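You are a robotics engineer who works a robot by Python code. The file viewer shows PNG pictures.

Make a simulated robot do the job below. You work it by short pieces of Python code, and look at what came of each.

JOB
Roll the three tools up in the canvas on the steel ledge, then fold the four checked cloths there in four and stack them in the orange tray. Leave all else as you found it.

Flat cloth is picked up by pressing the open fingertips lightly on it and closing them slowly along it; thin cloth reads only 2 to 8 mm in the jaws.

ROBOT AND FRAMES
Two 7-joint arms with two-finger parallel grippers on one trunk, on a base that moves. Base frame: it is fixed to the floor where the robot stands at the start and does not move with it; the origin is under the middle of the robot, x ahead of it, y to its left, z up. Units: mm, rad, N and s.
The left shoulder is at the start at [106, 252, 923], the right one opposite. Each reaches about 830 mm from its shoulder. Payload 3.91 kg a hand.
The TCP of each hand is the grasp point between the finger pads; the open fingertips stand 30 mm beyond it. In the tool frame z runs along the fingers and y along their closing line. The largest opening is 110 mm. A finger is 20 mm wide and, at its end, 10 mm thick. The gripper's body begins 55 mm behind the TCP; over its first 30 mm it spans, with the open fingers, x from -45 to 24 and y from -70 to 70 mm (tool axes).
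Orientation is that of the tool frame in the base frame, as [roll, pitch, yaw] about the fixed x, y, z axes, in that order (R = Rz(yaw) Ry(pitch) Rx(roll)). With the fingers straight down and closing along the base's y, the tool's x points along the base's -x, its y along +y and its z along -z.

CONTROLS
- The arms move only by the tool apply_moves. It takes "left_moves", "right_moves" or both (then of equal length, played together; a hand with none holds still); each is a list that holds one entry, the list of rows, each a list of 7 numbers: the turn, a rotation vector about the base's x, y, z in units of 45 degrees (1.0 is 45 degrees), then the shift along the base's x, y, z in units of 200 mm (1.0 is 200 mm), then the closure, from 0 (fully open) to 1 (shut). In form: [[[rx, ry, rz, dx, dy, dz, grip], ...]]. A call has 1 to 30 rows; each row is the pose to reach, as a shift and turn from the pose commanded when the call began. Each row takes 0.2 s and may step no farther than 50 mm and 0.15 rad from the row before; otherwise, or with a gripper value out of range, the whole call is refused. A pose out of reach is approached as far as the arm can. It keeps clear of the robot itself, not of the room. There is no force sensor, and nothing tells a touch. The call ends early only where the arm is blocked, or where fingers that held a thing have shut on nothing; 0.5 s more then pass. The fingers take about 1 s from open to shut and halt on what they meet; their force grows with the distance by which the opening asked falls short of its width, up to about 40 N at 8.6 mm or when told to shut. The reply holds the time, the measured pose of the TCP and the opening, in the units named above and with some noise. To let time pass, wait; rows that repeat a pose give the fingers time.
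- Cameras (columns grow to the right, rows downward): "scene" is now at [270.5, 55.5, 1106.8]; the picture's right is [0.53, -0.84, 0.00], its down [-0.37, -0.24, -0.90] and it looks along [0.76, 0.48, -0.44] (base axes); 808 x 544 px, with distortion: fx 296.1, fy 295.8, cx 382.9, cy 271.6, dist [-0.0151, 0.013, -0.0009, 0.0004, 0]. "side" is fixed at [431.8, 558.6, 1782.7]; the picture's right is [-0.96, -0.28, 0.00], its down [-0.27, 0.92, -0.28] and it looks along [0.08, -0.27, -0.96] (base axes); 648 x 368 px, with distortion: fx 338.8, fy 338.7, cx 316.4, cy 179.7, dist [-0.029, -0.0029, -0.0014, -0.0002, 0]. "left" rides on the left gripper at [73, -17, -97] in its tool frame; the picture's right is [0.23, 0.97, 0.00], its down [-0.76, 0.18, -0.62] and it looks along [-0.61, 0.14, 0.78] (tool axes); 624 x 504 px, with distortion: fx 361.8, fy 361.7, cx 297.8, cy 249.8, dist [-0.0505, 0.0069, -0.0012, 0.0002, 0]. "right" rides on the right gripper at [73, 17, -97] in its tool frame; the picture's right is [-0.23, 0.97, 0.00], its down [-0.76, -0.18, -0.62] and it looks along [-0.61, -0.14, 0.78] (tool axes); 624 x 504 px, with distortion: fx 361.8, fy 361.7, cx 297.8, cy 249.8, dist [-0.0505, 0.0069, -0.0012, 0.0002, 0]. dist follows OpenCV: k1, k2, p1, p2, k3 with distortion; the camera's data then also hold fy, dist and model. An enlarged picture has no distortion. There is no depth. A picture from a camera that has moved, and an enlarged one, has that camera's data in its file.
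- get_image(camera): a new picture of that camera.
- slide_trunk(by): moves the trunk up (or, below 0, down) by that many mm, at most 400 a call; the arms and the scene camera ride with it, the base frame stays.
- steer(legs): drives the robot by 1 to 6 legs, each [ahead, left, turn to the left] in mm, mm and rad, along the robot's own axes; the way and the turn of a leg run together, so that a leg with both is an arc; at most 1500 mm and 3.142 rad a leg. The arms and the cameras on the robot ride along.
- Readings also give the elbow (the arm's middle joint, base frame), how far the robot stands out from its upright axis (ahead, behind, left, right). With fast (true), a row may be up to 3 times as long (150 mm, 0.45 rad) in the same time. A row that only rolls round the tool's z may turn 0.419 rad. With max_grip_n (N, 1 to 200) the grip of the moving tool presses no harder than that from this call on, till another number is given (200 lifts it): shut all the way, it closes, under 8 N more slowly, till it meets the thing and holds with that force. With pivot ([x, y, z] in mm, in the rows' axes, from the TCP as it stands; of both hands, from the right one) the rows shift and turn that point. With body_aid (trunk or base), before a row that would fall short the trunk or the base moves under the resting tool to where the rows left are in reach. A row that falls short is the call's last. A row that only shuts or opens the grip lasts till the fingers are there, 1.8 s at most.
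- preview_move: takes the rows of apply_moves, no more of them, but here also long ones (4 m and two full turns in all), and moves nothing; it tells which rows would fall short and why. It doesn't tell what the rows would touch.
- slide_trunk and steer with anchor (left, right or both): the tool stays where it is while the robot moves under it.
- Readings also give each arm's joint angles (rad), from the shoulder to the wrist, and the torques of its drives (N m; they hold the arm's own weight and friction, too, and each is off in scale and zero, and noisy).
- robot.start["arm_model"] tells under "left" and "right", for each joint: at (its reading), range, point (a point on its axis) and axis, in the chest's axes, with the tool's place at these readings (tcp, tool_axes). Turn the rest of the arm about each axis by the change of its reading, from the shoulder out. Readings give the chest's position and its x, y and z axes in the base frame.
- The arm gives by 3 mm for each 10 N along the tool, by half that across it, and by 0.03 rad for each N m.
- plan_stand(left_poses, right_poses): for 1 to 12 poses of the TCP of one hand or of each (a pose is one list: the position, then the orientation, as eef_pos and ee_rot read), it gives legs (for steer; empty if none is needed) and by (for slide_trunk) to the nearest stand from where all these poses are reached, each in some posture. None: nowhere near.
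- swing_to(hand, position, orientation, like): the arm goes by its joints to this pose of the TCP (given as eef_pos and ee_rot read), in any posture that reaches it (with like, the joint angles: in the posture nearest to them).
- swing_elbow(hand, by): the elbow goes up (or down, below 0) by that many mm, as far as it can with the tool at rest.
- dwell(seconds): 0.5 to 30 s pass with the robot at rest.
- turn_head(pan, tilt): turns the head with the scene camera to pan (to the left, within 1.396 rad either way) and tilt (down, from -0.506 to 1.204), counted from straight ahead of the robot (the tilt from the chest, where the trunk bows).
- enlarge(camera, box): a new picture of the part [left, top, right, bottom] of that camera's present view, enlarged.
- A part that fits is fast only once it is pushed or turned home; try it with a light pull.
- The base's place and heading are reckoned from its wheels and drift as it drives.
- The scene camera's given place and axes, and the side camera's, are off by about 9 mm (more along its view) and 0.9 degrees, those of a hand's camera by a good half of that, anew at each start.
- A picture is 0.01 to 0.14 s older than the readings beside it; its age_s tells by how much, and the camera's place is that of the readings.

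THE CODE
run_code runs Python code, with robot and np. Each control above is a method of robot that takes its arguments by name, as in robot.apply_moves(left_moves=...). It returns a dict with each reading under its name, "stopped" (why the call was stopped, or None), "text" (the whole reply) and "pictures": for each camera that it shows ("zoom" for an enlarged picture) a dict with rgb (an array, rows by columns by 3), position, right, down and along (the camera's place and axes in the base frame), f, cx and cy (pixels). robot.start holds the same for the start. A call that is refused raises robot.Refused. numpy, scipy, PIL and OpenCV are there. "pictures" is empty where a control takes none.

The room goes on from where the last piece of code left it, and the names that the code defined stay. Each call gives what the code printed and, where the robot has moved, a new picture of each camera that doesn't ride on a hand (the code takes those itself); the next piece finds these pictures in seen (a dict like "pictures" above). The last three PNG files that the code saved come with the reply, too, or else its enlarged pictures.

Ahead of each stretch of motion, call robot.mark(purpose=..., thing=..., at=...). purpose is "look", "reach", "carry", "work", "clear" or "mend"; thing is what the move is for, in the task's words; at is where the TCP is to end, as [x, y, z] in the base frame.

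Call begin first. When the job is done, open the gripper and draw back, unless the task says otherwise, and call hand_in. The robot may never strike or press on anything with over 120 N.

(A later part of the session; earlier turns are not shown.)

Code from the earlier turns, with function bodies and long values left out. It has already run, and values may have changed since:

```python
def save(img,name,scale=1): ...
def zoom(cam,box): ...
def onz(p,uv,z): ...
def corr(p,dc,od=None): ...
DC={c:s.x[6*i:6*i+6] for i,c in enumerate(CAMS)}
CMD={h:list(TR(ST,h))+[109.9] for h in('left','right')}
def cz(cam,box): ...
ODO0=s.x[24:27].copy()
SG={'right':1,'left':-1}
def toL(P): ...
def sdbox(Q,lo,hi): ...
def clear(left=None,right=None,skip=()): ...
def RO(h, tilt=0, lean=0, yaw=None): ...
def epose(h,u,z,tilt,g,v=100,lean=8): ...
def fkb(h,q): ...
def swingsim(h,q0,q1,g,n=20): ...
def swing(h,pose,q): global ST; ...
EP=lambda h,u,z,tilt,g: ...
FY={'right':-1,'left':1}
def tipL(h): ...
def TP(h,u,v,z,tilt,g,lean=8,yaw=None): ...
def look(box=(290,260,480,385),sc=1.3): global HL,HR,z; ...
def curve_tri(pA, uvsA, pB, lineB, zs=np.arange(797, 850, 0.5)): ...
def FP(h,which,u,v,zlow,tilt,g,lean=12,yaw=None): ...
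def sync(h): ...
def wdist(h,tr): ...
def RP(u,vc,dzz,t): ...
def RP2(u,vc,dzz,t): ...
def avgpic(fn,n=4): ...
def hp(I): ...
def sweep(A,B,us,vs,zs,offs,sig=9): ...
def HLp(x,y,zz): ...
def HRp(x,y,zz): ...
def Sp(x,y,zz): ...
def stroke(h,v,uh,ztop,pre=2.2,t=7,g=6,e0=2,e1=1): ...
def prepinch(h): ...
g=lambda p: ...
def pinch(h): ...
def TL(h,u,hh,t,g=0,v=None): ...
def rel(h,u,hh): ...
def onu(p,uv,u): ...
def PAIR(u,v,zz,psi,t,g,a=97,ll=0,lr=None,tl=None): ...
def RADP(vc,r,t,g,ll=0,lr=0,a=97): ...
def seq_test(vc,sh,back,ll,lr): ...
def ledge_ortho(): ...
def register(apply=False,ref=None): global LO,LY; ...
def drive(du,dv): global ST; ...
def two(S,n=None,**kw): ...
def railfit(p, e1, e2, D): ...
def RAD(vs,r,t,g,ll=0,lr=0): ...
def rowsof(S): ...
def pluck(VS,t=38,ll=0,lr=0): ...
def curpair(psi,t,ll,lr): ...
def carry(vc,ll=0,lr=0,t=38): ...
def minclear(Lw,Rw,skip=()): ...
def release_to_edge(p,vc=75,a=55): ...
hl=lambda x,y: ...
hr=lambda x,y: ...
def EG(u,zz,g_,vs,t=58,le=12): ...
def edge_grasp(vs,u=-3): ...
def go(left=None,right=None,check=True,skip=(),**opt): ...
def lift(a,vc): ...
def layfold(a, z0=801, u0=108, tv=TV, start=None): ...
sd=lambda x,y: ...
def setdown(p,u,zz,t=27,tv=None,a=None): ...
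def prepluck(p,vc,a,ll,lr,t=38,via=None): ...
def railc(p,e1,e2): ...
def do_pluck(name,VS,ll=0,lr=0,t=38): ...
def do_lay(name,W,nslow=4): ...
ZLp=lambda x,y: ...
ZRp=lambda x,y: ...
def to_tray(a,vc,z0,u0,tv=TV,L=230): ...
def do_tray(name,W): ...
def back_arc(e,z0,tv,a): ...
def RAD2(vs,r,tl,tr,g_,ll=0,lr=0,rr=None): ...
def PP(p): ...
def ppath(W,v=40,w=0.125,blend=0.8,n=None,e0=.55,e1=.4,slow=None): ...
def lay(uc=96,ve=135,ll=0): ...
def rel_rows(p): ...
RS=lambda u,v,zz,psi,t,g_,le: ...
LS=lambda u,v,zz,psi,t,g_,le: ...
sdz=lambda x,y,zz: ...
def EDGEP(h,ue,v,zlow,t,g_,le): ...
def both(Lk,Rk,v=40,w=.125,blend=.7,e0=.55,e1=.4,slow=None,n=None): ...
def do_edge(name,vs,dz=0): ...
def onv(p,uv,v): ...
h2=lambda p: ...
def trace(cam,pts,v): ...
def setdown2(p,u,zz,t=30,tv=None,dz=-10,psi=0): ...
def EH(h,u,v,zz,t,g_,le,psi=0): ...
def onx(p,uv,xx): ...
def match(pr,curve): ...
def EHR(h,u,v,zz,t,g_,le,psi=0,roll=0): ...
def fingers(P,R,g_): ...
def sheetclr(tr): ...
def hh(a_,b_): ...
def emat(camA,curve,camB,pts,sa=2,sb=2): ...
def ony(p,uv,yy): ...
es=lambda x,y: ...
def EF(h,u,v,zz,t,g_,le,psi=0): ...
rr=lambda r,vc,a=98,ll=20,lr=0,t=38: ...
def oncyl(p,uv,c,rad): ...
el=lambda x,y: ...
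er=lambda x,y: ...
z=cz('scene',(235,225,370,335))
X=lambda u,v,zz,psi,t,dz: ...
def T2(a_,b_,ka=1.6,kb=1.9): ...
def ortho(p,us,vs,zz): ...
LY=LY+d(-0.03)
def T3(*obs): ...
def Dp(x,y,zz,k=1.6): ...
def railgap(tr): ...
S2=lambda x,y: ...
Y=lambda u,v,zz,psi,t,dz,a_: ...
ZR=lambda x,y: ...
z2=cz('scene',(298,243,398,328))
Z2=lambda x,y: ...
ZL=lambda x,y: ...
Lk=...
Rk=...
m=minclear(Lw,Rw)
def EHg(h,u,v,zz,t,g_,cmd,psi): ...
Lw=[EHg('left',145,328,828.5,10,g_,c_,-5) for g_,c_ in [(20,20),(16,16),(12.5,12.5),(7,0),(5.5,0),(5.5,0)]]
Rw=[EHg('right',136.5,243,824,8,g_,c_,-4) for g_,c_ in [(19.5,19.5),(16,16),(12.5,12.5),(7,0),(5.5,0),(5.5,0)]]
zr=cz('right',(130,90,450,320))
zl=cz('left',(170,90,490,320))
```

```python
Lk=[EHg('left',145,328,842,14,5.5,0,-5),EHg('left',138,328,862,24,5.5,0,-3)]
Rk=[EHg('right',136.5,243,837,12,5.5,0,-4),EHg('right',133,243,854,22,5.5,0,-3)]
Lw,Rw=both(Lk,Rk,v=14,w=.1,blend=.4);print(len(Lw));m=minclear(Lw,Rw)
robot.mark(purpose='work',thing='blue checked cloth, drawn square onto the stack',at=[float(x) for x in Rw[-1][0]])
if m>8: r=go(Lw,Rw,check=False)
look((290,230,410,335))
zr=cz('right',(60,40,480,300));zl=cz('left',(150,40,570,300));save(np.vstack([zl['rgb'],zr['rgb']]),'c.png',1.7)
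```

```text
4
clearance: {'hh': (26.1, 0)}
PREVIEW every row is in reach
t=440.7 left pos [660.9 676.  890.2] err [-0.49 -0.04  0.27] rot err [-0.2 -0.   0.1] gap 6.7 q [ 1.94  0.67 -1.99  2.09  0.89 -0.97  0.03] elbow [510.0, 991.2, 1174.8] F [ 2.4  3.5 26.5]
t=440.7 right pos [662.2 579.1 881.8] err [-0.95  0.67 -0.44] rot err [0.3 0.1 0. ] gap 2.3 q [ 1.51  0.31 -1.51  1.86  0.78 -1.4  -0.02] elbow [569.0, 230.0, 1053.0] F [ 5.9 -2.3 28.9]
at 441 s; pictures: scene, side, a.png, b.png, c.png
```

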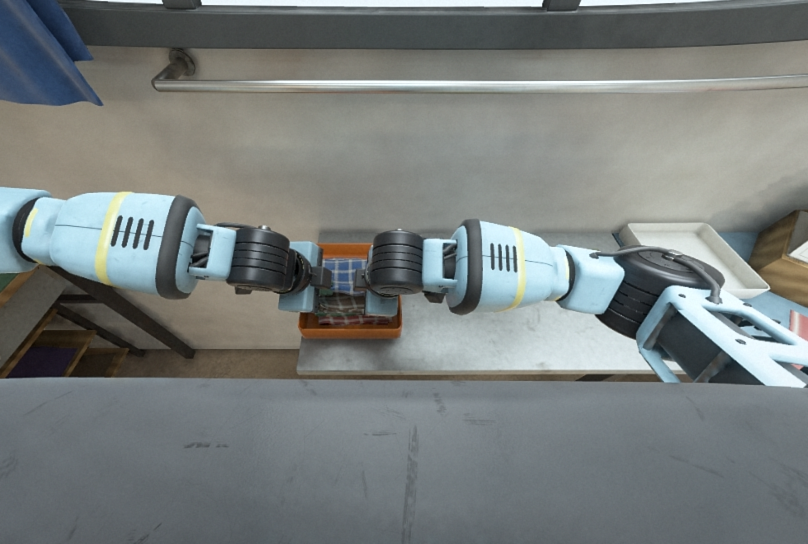

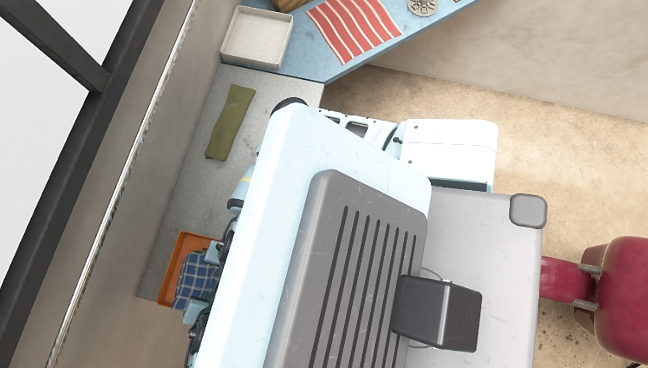

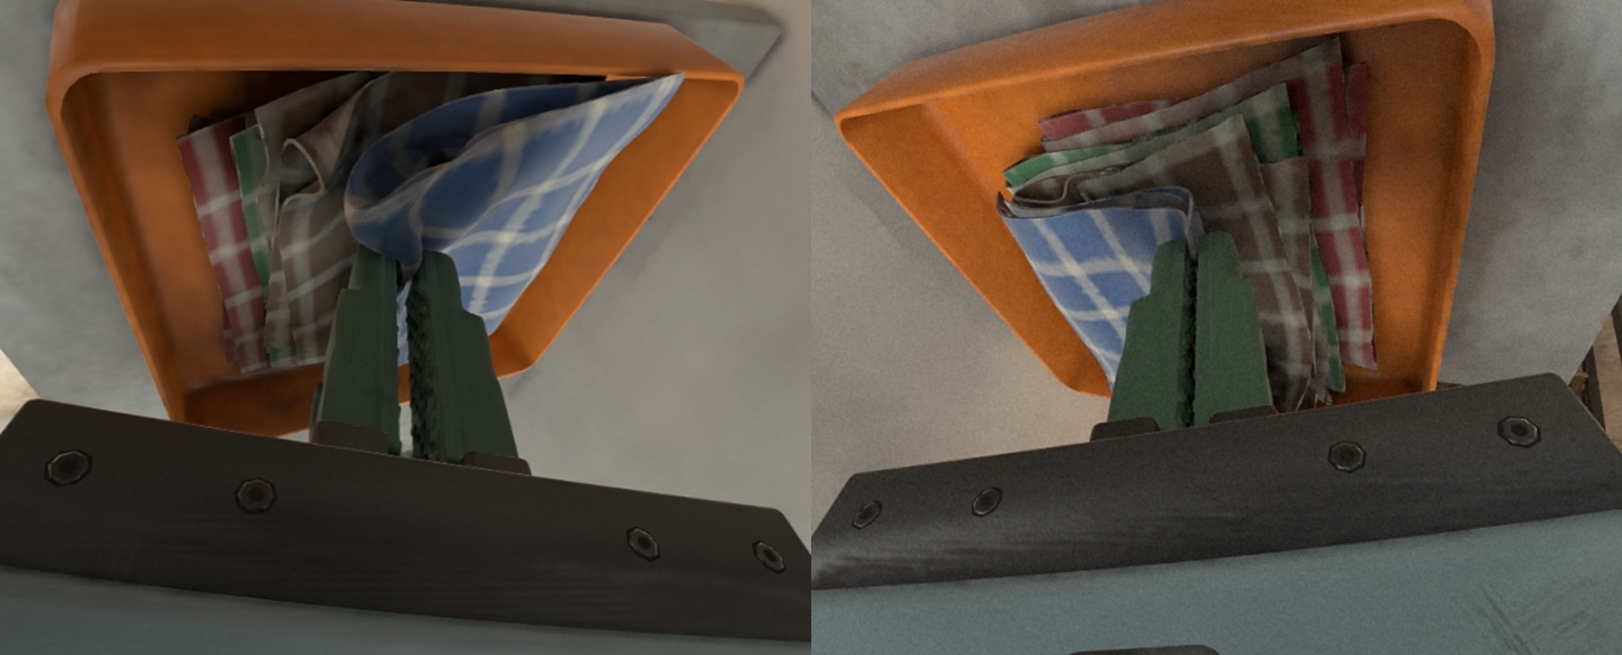

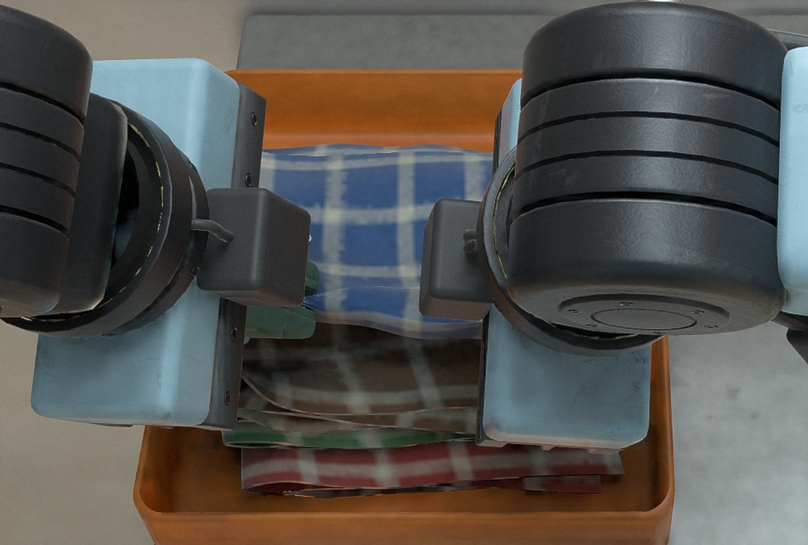

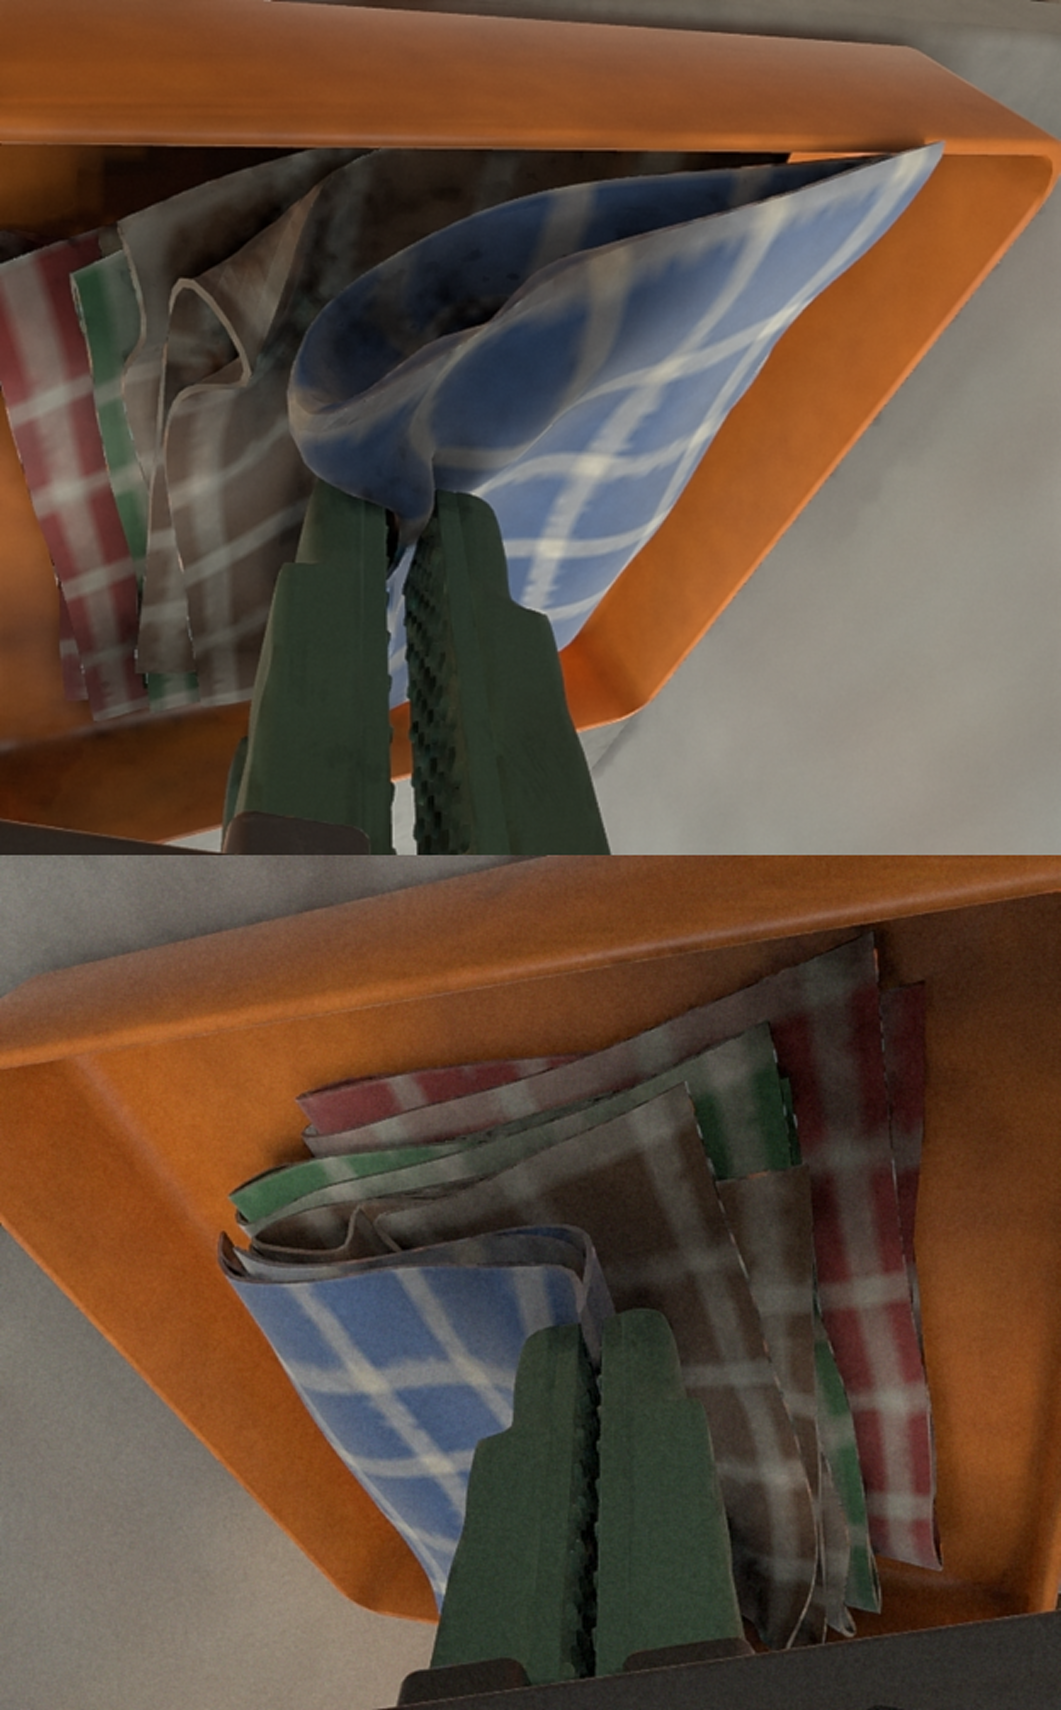

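```python
k_=zl['rgb'].shape[0]
ZL=lambda x,y:(zl,(x/1.7,y/1.7));ZR=lambda x,y:(zr,(x/1.7,y/1.7-k_))
print('red R',*T3((z,(623,470)),ZR(873,931),ZL(93,720)))
print('red L',Sp(243,488,820),'green L',Sp(222,437,835))
print('brown R top',*T3(ZR(685,1083),ZL(198,706)),'brown R2',*T3(ZR(803,1165),ZL(136,671)))
for n,p_,zz in [('red apexR',(300,1098),808),('green apexR',(230,1195),818),('brown apexR',(252,1238),830),('blue far R',(220,1240),832),('blue far R',(225,1270),838)]: print(n,toL(onz(*ZR(*p_),zz))[0].round(0))
print('blue far L',[toL(onz(*ZL(943,143),zz))[0].round(0) for zz in (840,850,860)])
print('blue far edge',[Sp(*p_,840) for p_ in [(270,150),(335,146),(405,148),(470,152)]])
s2=corr(zoom('side',(160,238,225,318)),DC['side'],ODO0);save(s2['rgb'],'d.png',1.8)
```

```text
red R [ 97. 198. 807.] [0.9 0.3 0.7]
red L [ 84. 345. 820.] green L [ 98. 352. 835.]
brown R top [125. 212. 818.] [0.5 0.5] brown R2 [108. 231. 815.] [0.5 0.5]
red apexR [213. 212. 808.]
green apexR [237. 227. 818.]
brown apexR [224. 230. 830.]
blue far R [231. 229. 832.]
blue far R [227. 232. 838.]
blue far L [array([241., 380., 840.]), array([226., 385., 850.]), array([211., 389., 860.])]
blue far edge [array([235., 349., 840.]), array([237., 321., 840.]), array([236., 290., 840.]), array([234., 262., 840.])]
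at 441 s; pictures: d.png
```

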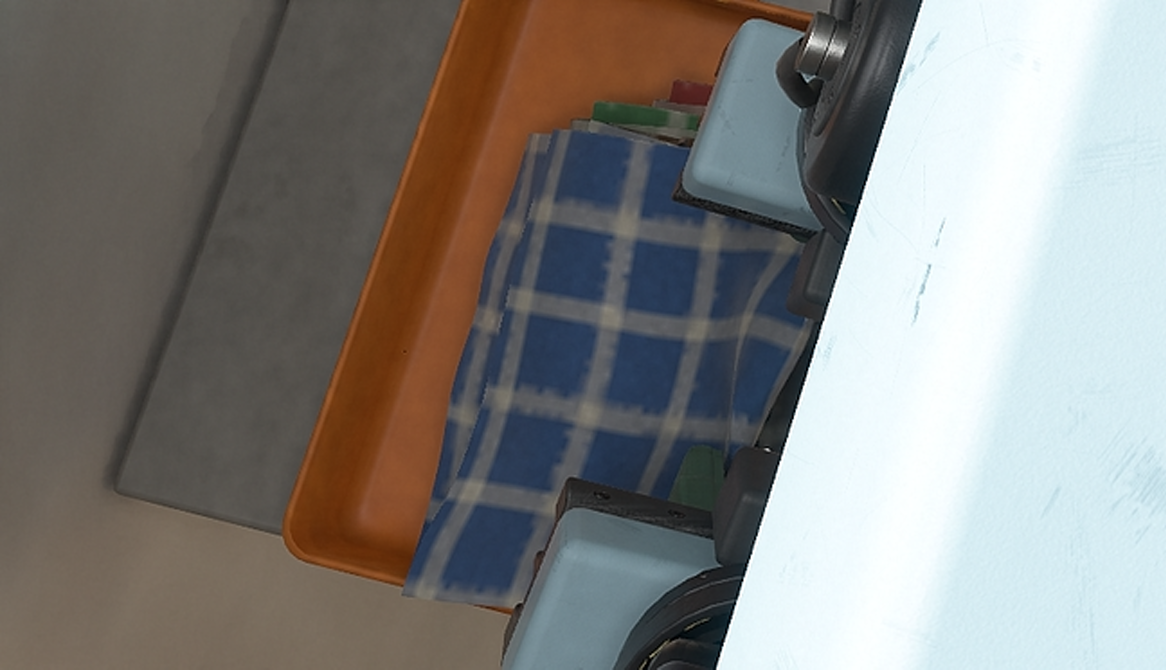

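```python
Lk=[EHg('left',121,318,868,30,5.5,0,-8)]
Rk=[EHg('right',109,234,856,29,5.5,0,-8)]
Lw,Rw=both(Lk,Rk,v=11,w=.1,blend=.4);print(len(Lw),wdist('left',Lw));m=minclear(Lw,Rw)
robot.mark(purpose='work',thing='blue checked cloth, drawn square onto the stack',at=[float(x) for x in Rw[-1][0]])
if m>8: r=go(Lw,Rw,check=False)
look((290,230,410,335))
zr=cz('right',(60,40,480,300));zl=cz('left',(150,40,570,300));save(np.vstack([zl['rgb'],zr['rgb']]),'c.png',1.7)
s2=corr(zoom('side',(160,238,225,318)),DC['side'],ODO0);save(s2['rgb'],'d.png',1.6)
```

```text
4 [368. 359. 350. 346.]
clearance: {'hh': (26.3, 0)}
PREVIEW every row is in reach
t=441.9 left pos [642.3 666.2 894.8] err [-0.49  0.25  0.01] rot err [-0.1  0.2 -0. ] gap 6.7 q [ 1.91  0.69 -2.    2.19  0.71 -0.99  0.07] elbow [506.1, 996.9, 1168.2] F [ 2.9  4.4 27.1]
t=441.9 right pos [635.2 569.7 882.3] err [-0.71  0.83 -0.7 ] rot err [-0.1  0.1  0.1] gap 2.3 q [ 1.48  0.32 -1.57  2.    0.58 -1.52  0.17] elbow [563.9, 228.9, 1041.8] F [ 7.5 -0.5 27.6]
at 442 s; pictures: scene, side, b.png, c.png, d.png
```

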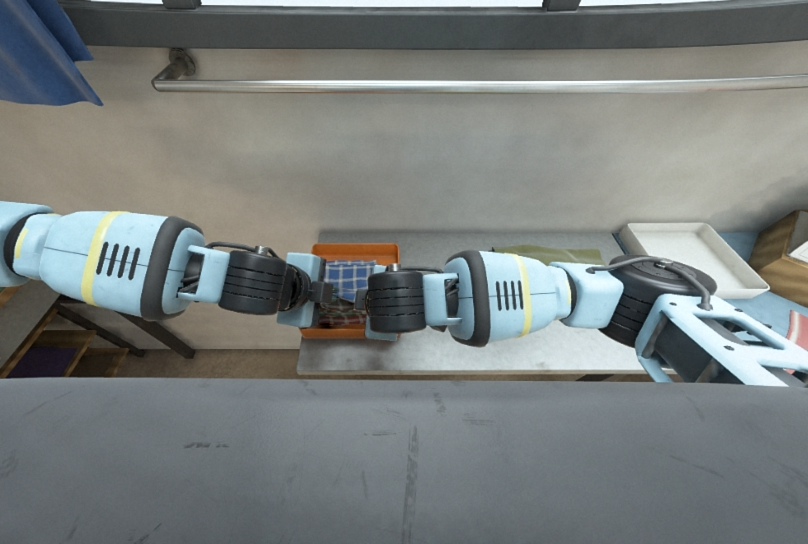

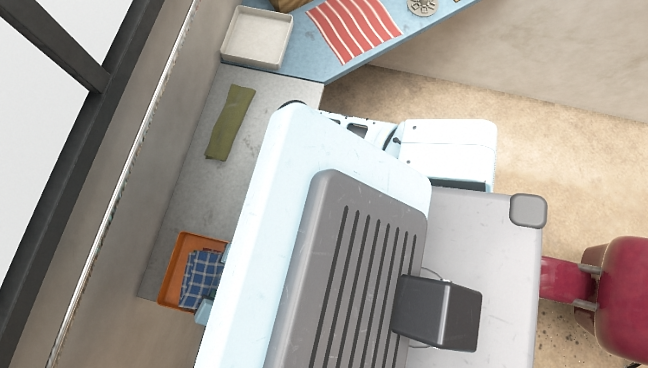

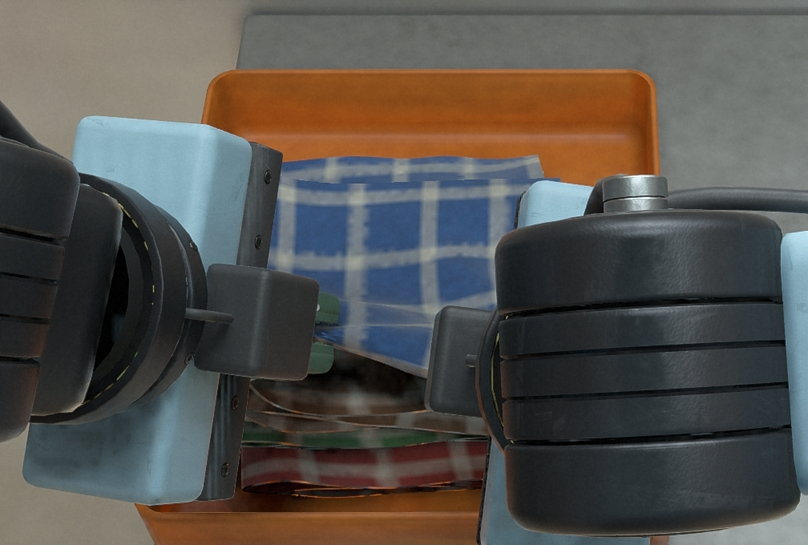

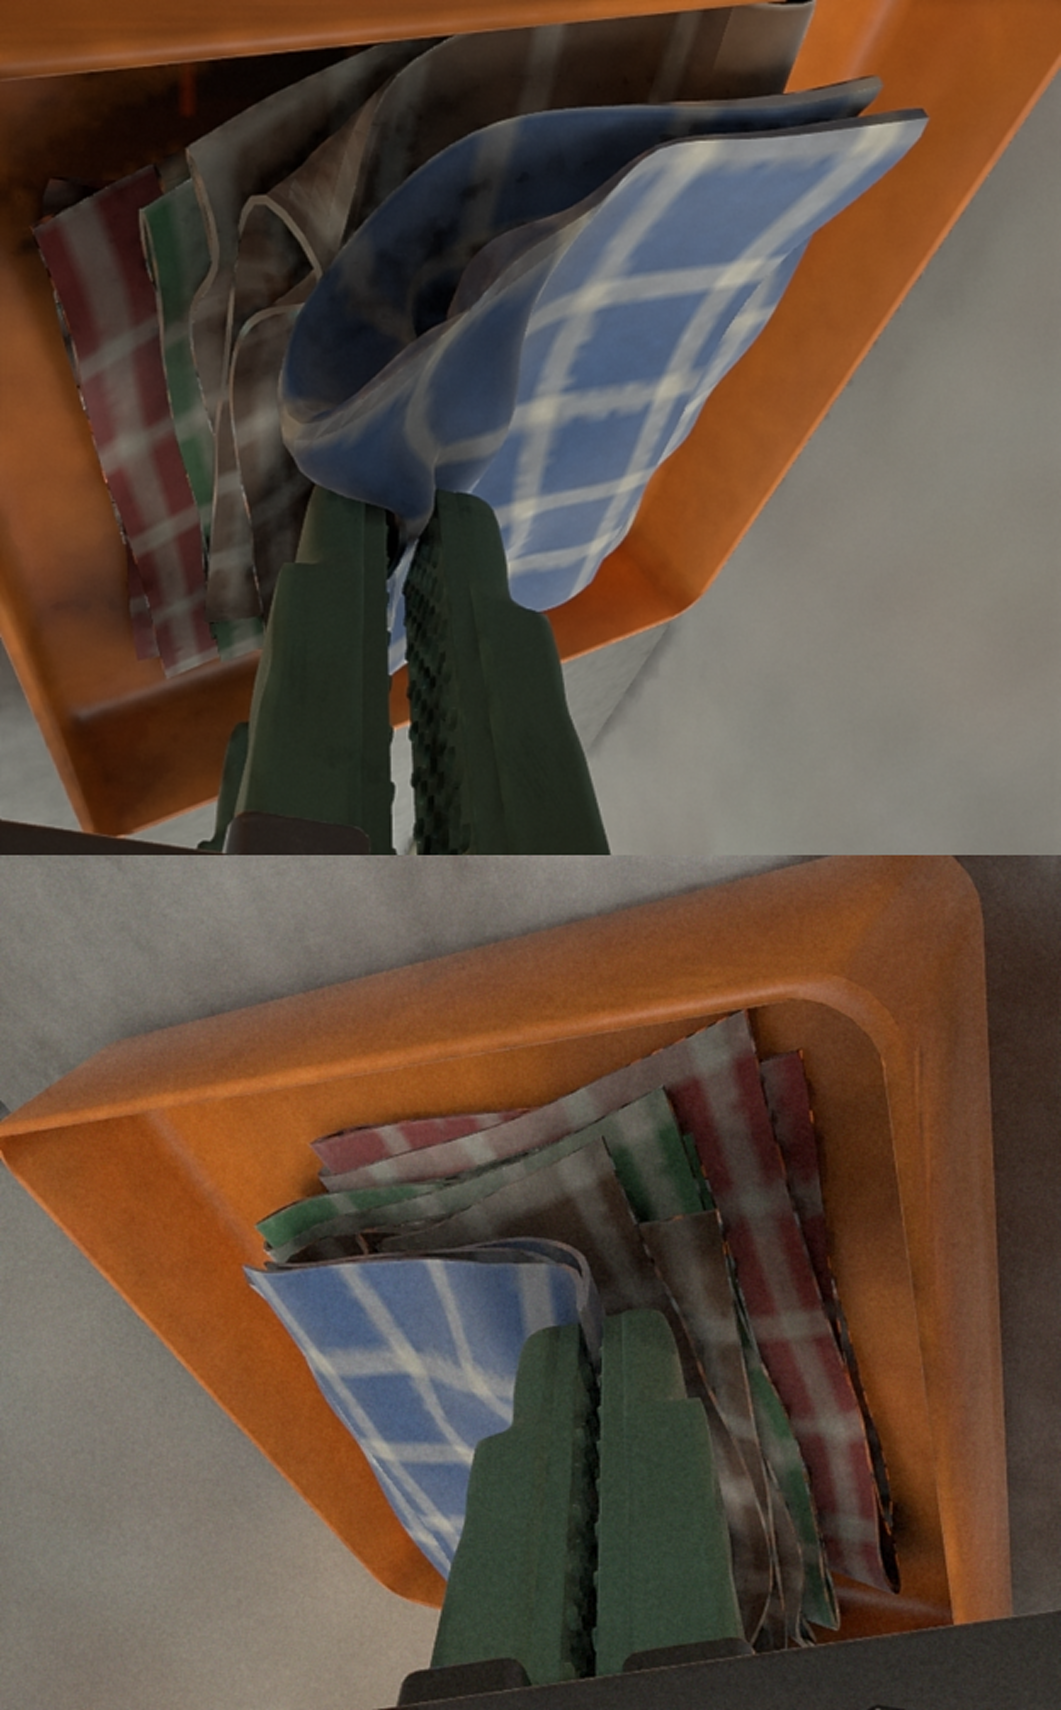

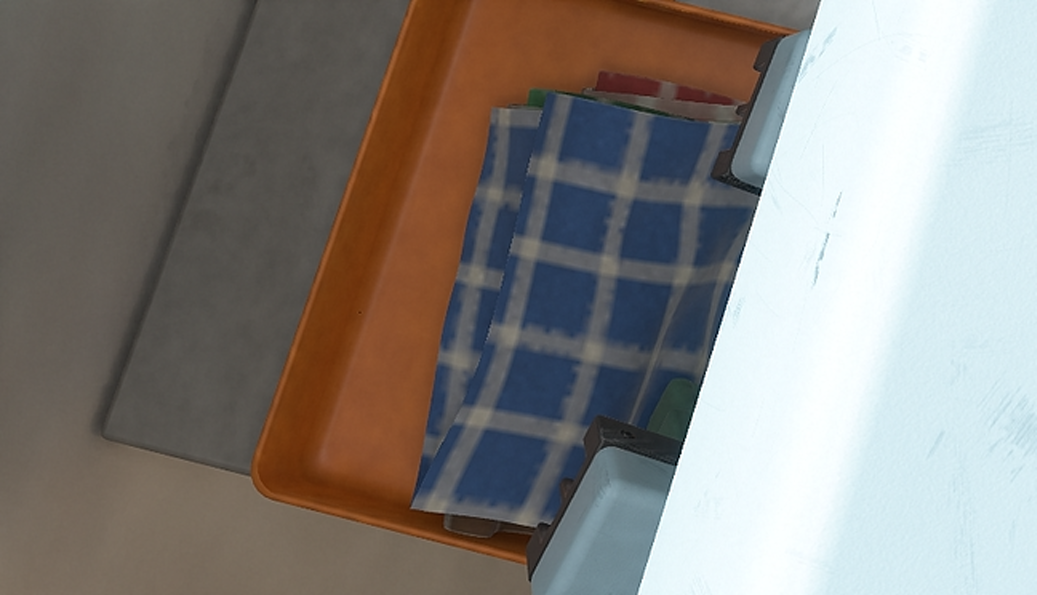

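```python
Lk=[EHg('left',119,319,853,32,5.5,0,-7),EHg('left',119,319,841,30,5.5,0,-6)]
Rk=[EHg('right',109,235,840,31,5.5,0,-7),EHg('right',110,235,828,30,5.5,0,-6)]
Lw,Rw=both(Lk,Rk,v=11,w=.1,blend=.4);print(len(Lw),wdist('left',Lw));m=minclear(Lw,Rw)
robot.mark(purpose='carry',thing='blue checked cloth, set square on the stack',at=[float(x) for x in Rw[-1][0]])
if m>5: r=go(Lw,Rw,check=False)
look((290,230,410,335))
zr=cz('right',(60,60,480,320));zl=cz('left',(150,60,570,320));save(np.vstack([zl['rgb'],zr['rgb']]),'c.png',1.7)
s2=corr(zoom('side',(160,238,225,318)),DC['side'],ODO0);save(s2['rgb'],'d.png',1.6)
for h in SG: print(h,toL(CMD[h][0]+CMD[h][1]@np.array([0,FY[h]*2.75,30]))[0].round(1))
```

```text
4 [346. 346. 352. 355.]
clearance: {'hh': (27.4, 0)}
PREVIEW every row is in reach
t=443.7 left pos [640.6 666.7 867.6] err [ 0.11  0.3  -0.19] rot err [-0.1 -0.2  0. ] gap 6.7 q [ 1.85  0.67 -2.02  2.16  0.61 -1.    0.14] elbow [508.0, 990.9, 1150.1] F [ 1.2  6.7 28. ]
t=443.7 right pos [636.  570.7 854.8] err [-0.56  1.17  0.01] rot err [ 0.1 -0.2 -0.2] gap 2.3 q [ 1.44  0.32 -1.61  1.97  0.5  -1.45  0.16] elbow [557.0, 226.9, 1029.9] F [ 6.4 -0.6 28. ]
right [114.7 234.5 830.8]
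left [123.7 318.5 843.8]
at 444 s; pictures: scene, side, b.png, c.png, d.png
```

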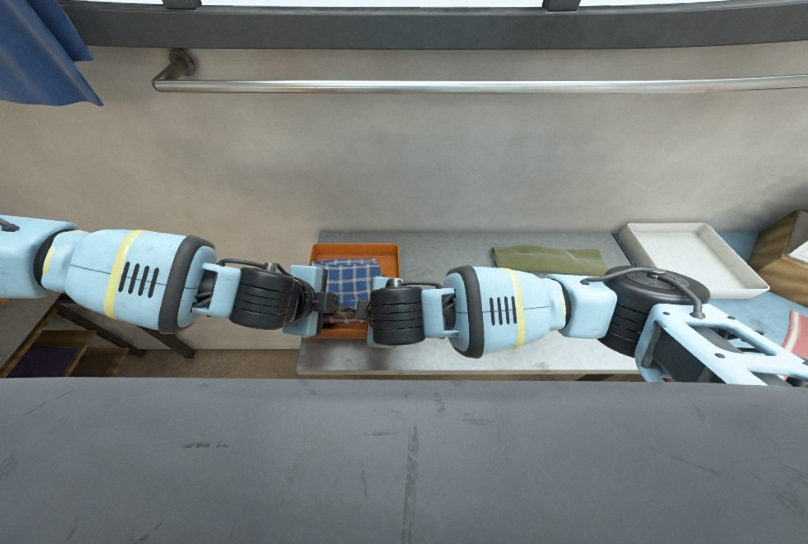

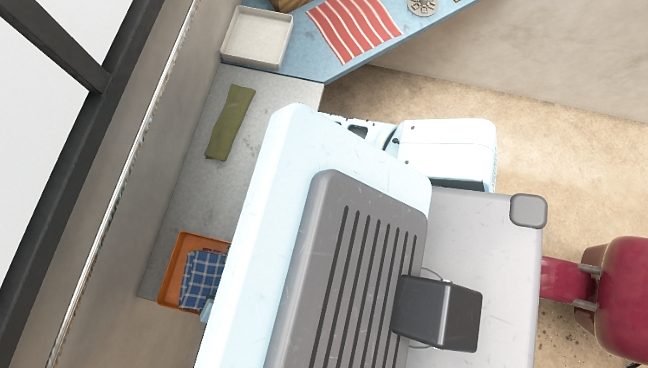

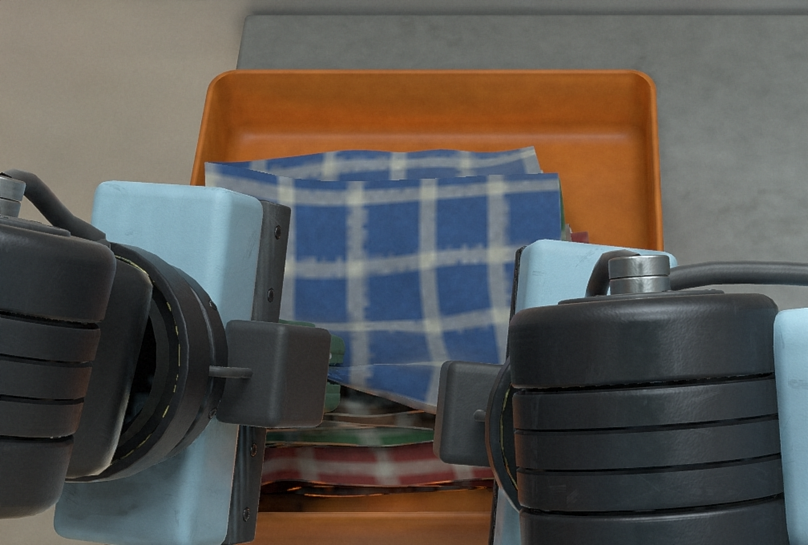

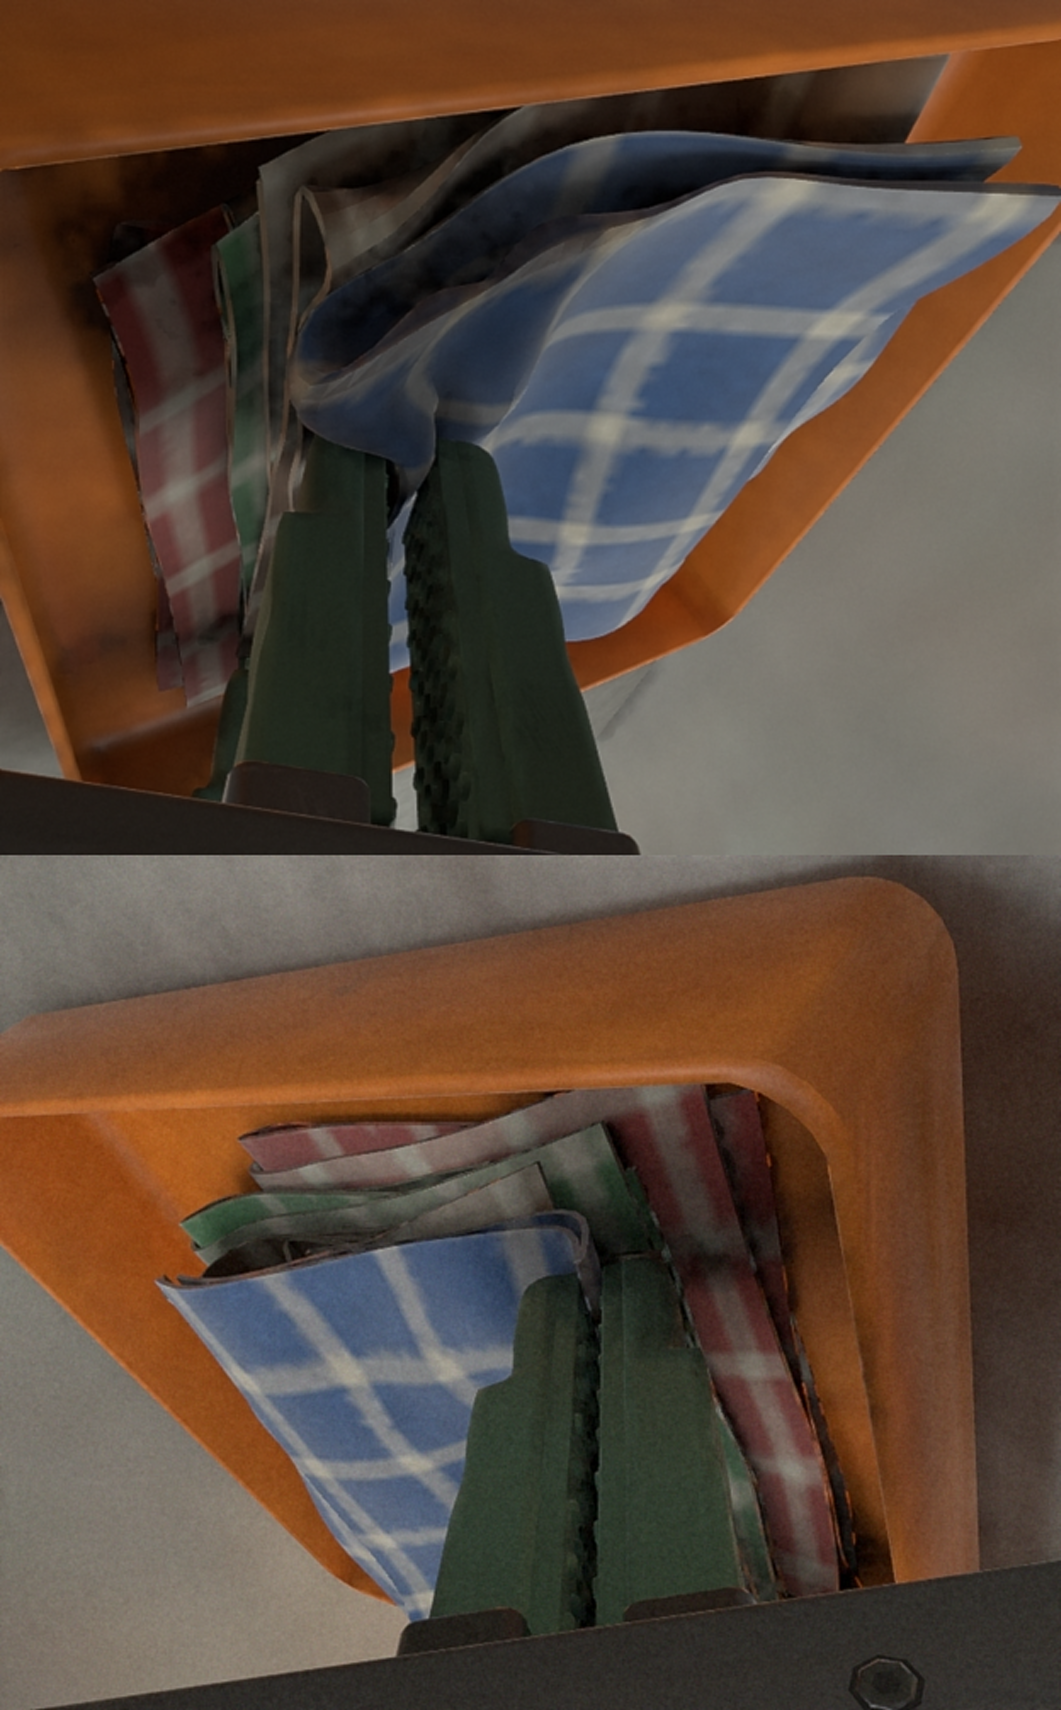

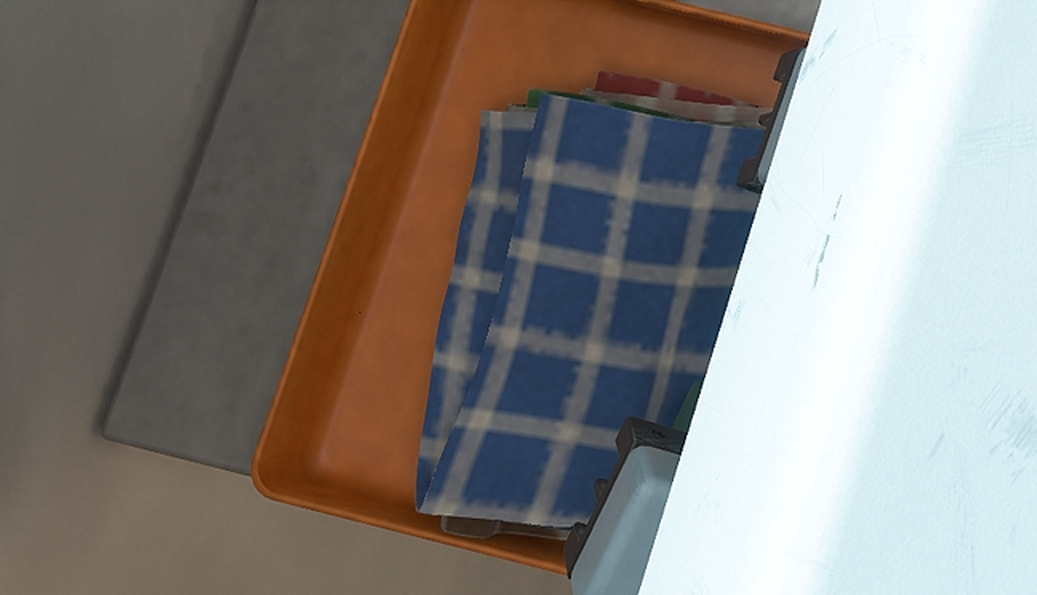

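```python
Lk=[EF('left',123.7,318.5,843.5,23,15,12,-6),EF('left',123,318.5,843,16,27,12,-6),EF('left',120,319,853,14,28,12,-6),EF('left',122,324,890,14,30,12,-5),EF('left',124,345,935,14,36,12,-3)]
Rk=[EF('right',114.7,234.5,830.5,23,13,12,-6),EF('right',114,234.5,830,16,25,12,-6),EF('right',111,234,840,14,26,12,-6),EF('right',113,229,880,14,30,12,-5),EF('right',118,208,930,14,36,12,-3)]
Lw,Rw=both(Lk,Rk,v=30,w=.12,blend=.3,slow=[1,1,2.5,1,1],e0=.9);print(len(Lw),wdist('left',Lw),[round(g_) for _,_,g_ in Rw]);m=minclear(Lw,Rw)
robot.mark(purpose='clear',thing='blue checked cloth',at=[float(x) for x in Rw[-1][0]])
if m>4: r=go(Lw,Rw,check=False)
look((290,230,410,335))
zr=cz('right',(90,0,510,260));zl=cz('left',(110,0,530,260));save(np.vstack([zl['rgb'],zr['rgb']]),'c.png',1.7)
s2=corr(zoom('side',(160,238,225,318)),DC['side'],ODO0);save(s2['rgb'],'d.png',1.6)
```

```text
7 [366. 379. 380. 371. 362. 355. 352.] [11, 23, 26, 29, 32, 35, 36]
clearance: {('right', 'fing', 'trayN'): (6.6, 1), ('left', 'fing', 'trayN'): (18.6, 1), 'hh': (27.6, 1)}
PREVIEW every row is in reach
t=445.6 left pos [630.9 692.7 959.3] err [-0.26  0.83  0.18] rot err [-0.2 -0.1 -0.2] gap 34.8 q [ 2.14  0.75 -1.96  2.18  1.32 -1.03 -0.15] elbow [489.9, 1013.1, 1227.2] F [ 1.5  3.6 28.9]
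t=445.6 right pos [634.1 542.4 954.5] err [-0.27  0.1   0.38] rot err [-0.1 -0.1 -0.1] gap 36.0 q [ 1.61  0.41 -1.39  2.03  1.07 -1.54 -0.  ] elbow [576.1, 198.0, 1089.9] F [ 4.3 -0.5 31.9]
at 446 s; pictures: scene, side, b.png, c.png, d.png
```

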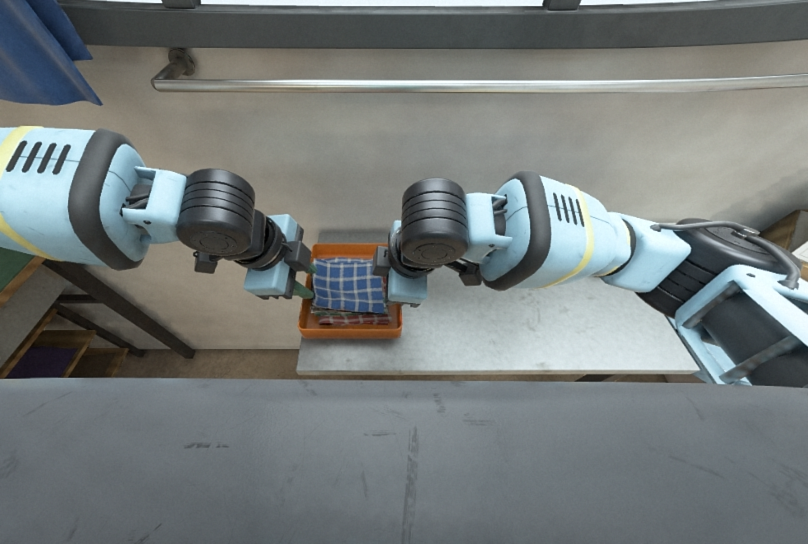

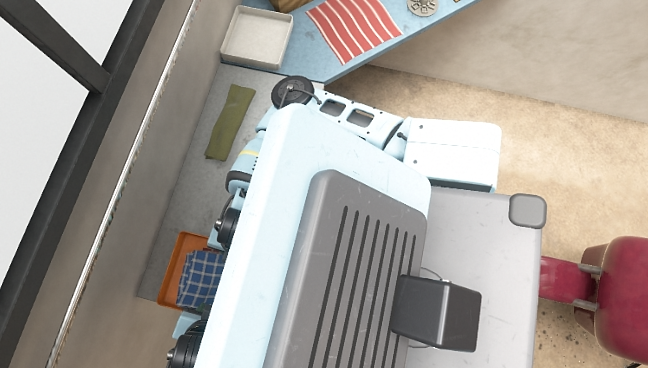

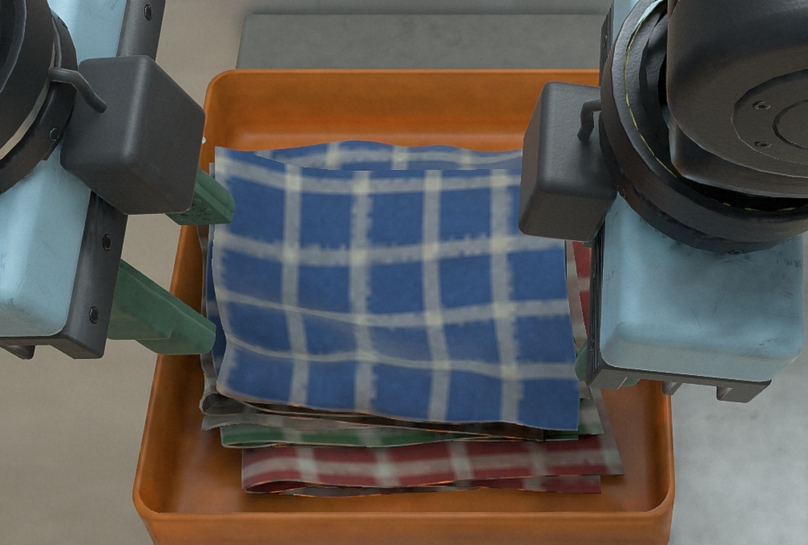

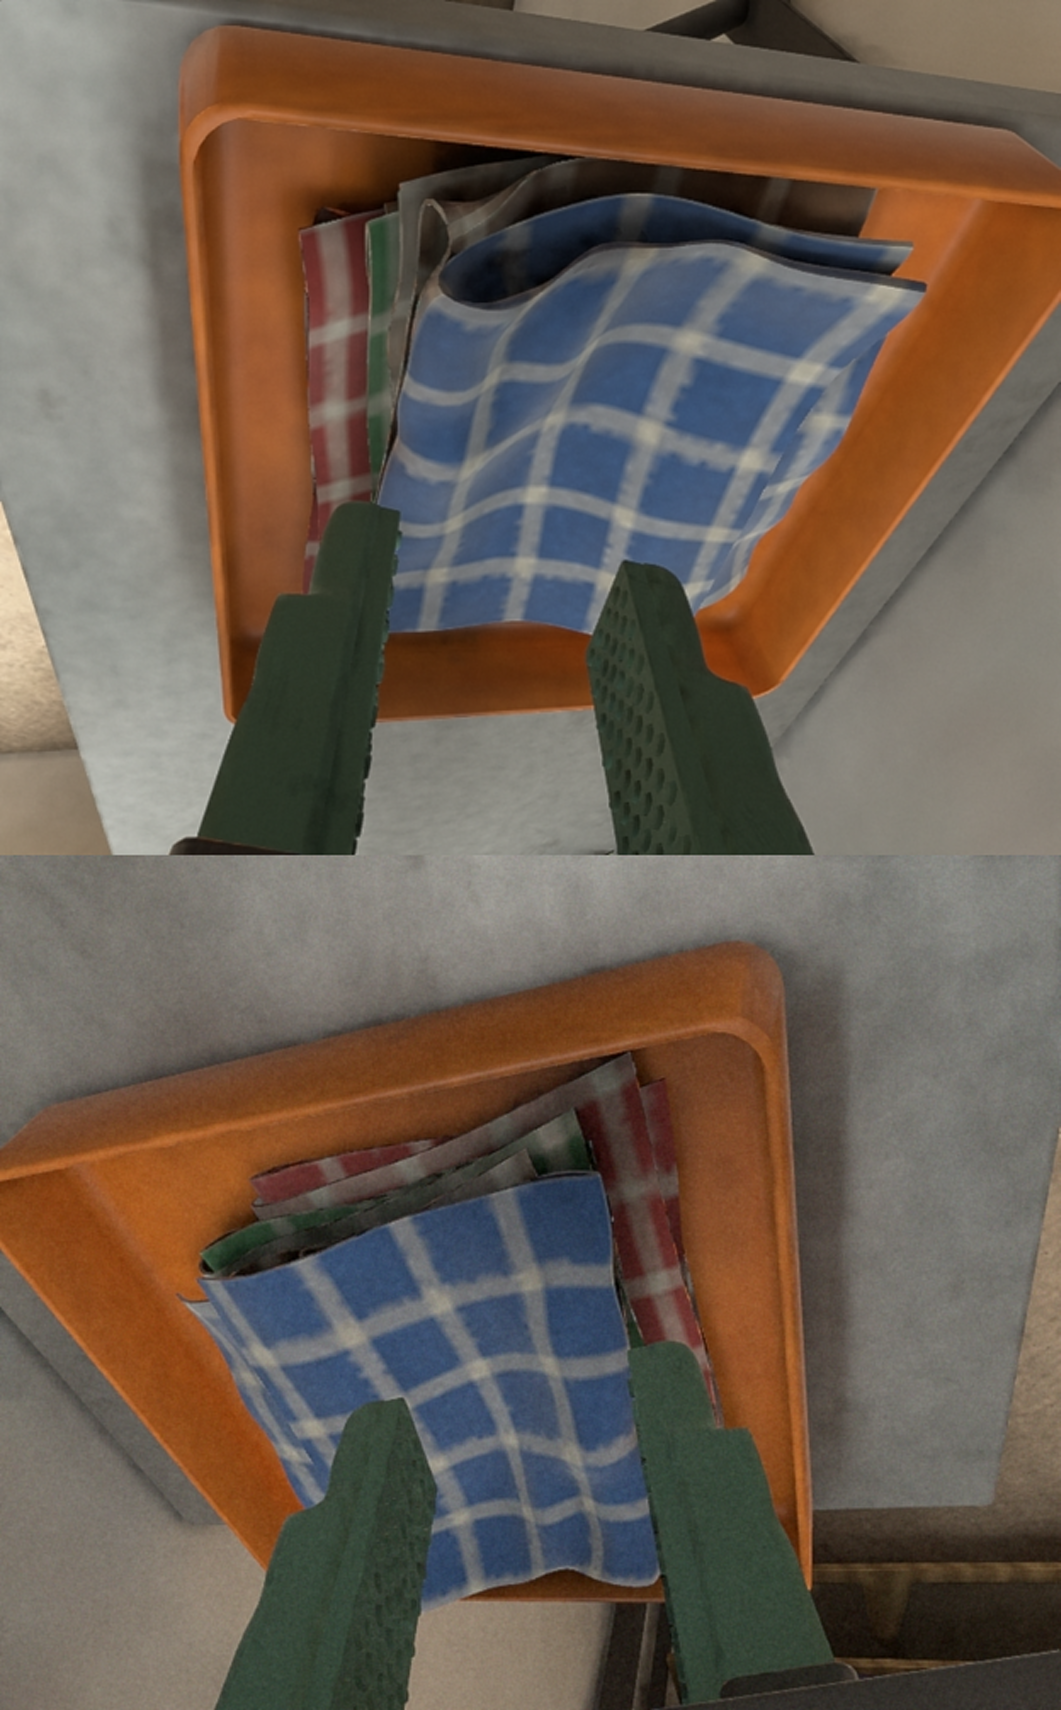

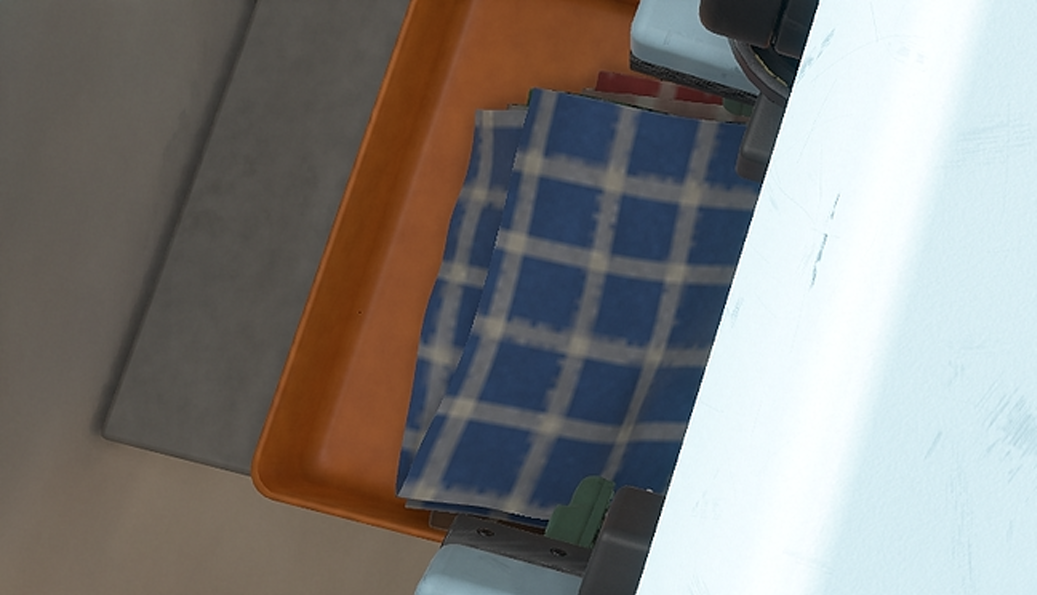

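```python
Lk=[TP('left',92,385,985,14,80,12,LY),TP('left',72,425,1030,14,110,12,LY)]
Rk=[TP('right',88,165,982,14,80,12,LY),TP('right',70,120,1030,14,110,12,LY)]
Lw,Rw=both(Lk,Rk,v=36,blend=.6);print(len(Lw),wdist('left',Lw),wdist('right',Rw));m=minclear(Lw,Rw)
robot.mark(purpose='clear',thing='the stack of cloths in the orange tray',at=[float(x) for x in Rw[-1][0]])
if m>8: r=go(Lw,Rw,check=False)
look((290,235,410,345))
zq=cz('scene',(470,225,630,295));save(zq['rgb'],'c.png',1.4)
zs=zoom('side',(185,70,275,175));save(zs['rgb'],'d.png',1.6)
```

```text
6 [345. 333. 323. 314. 308. 306.] [380. 366. 353. 339. 330. 326.]
clearance: {'hh': (96.3, 0)}
PREVIEW every row is in reach
t=447.2 left pos [ 590.7  768.4 1058.3] err [-0.45  0.28 -0.17] rot err [-0.2 -0.3 -0.2] gap 109.9 q [ 2.37  1.07 -1.87  2.35  1.6  -1.21 -0.31] elbow [399.0, 1079.1, 1257.1] F [ 9.3 -8.6 19.4]
t=447.2 right pos [ 609.4  451.1 1058.3] err [-0.68 -0.11 -0.17] rot err [ 0.2 -0.1 -0.1] gap 109.9 q [ 1.74  0.68 -1.17  2.27  1.39 -1.66 -0.09] elbow [552.0, 115.1, 1143.9] F [ 3.  -1.  32.5]
at 447 s; pictures: scene, side, b.png, c.png, d.png
```

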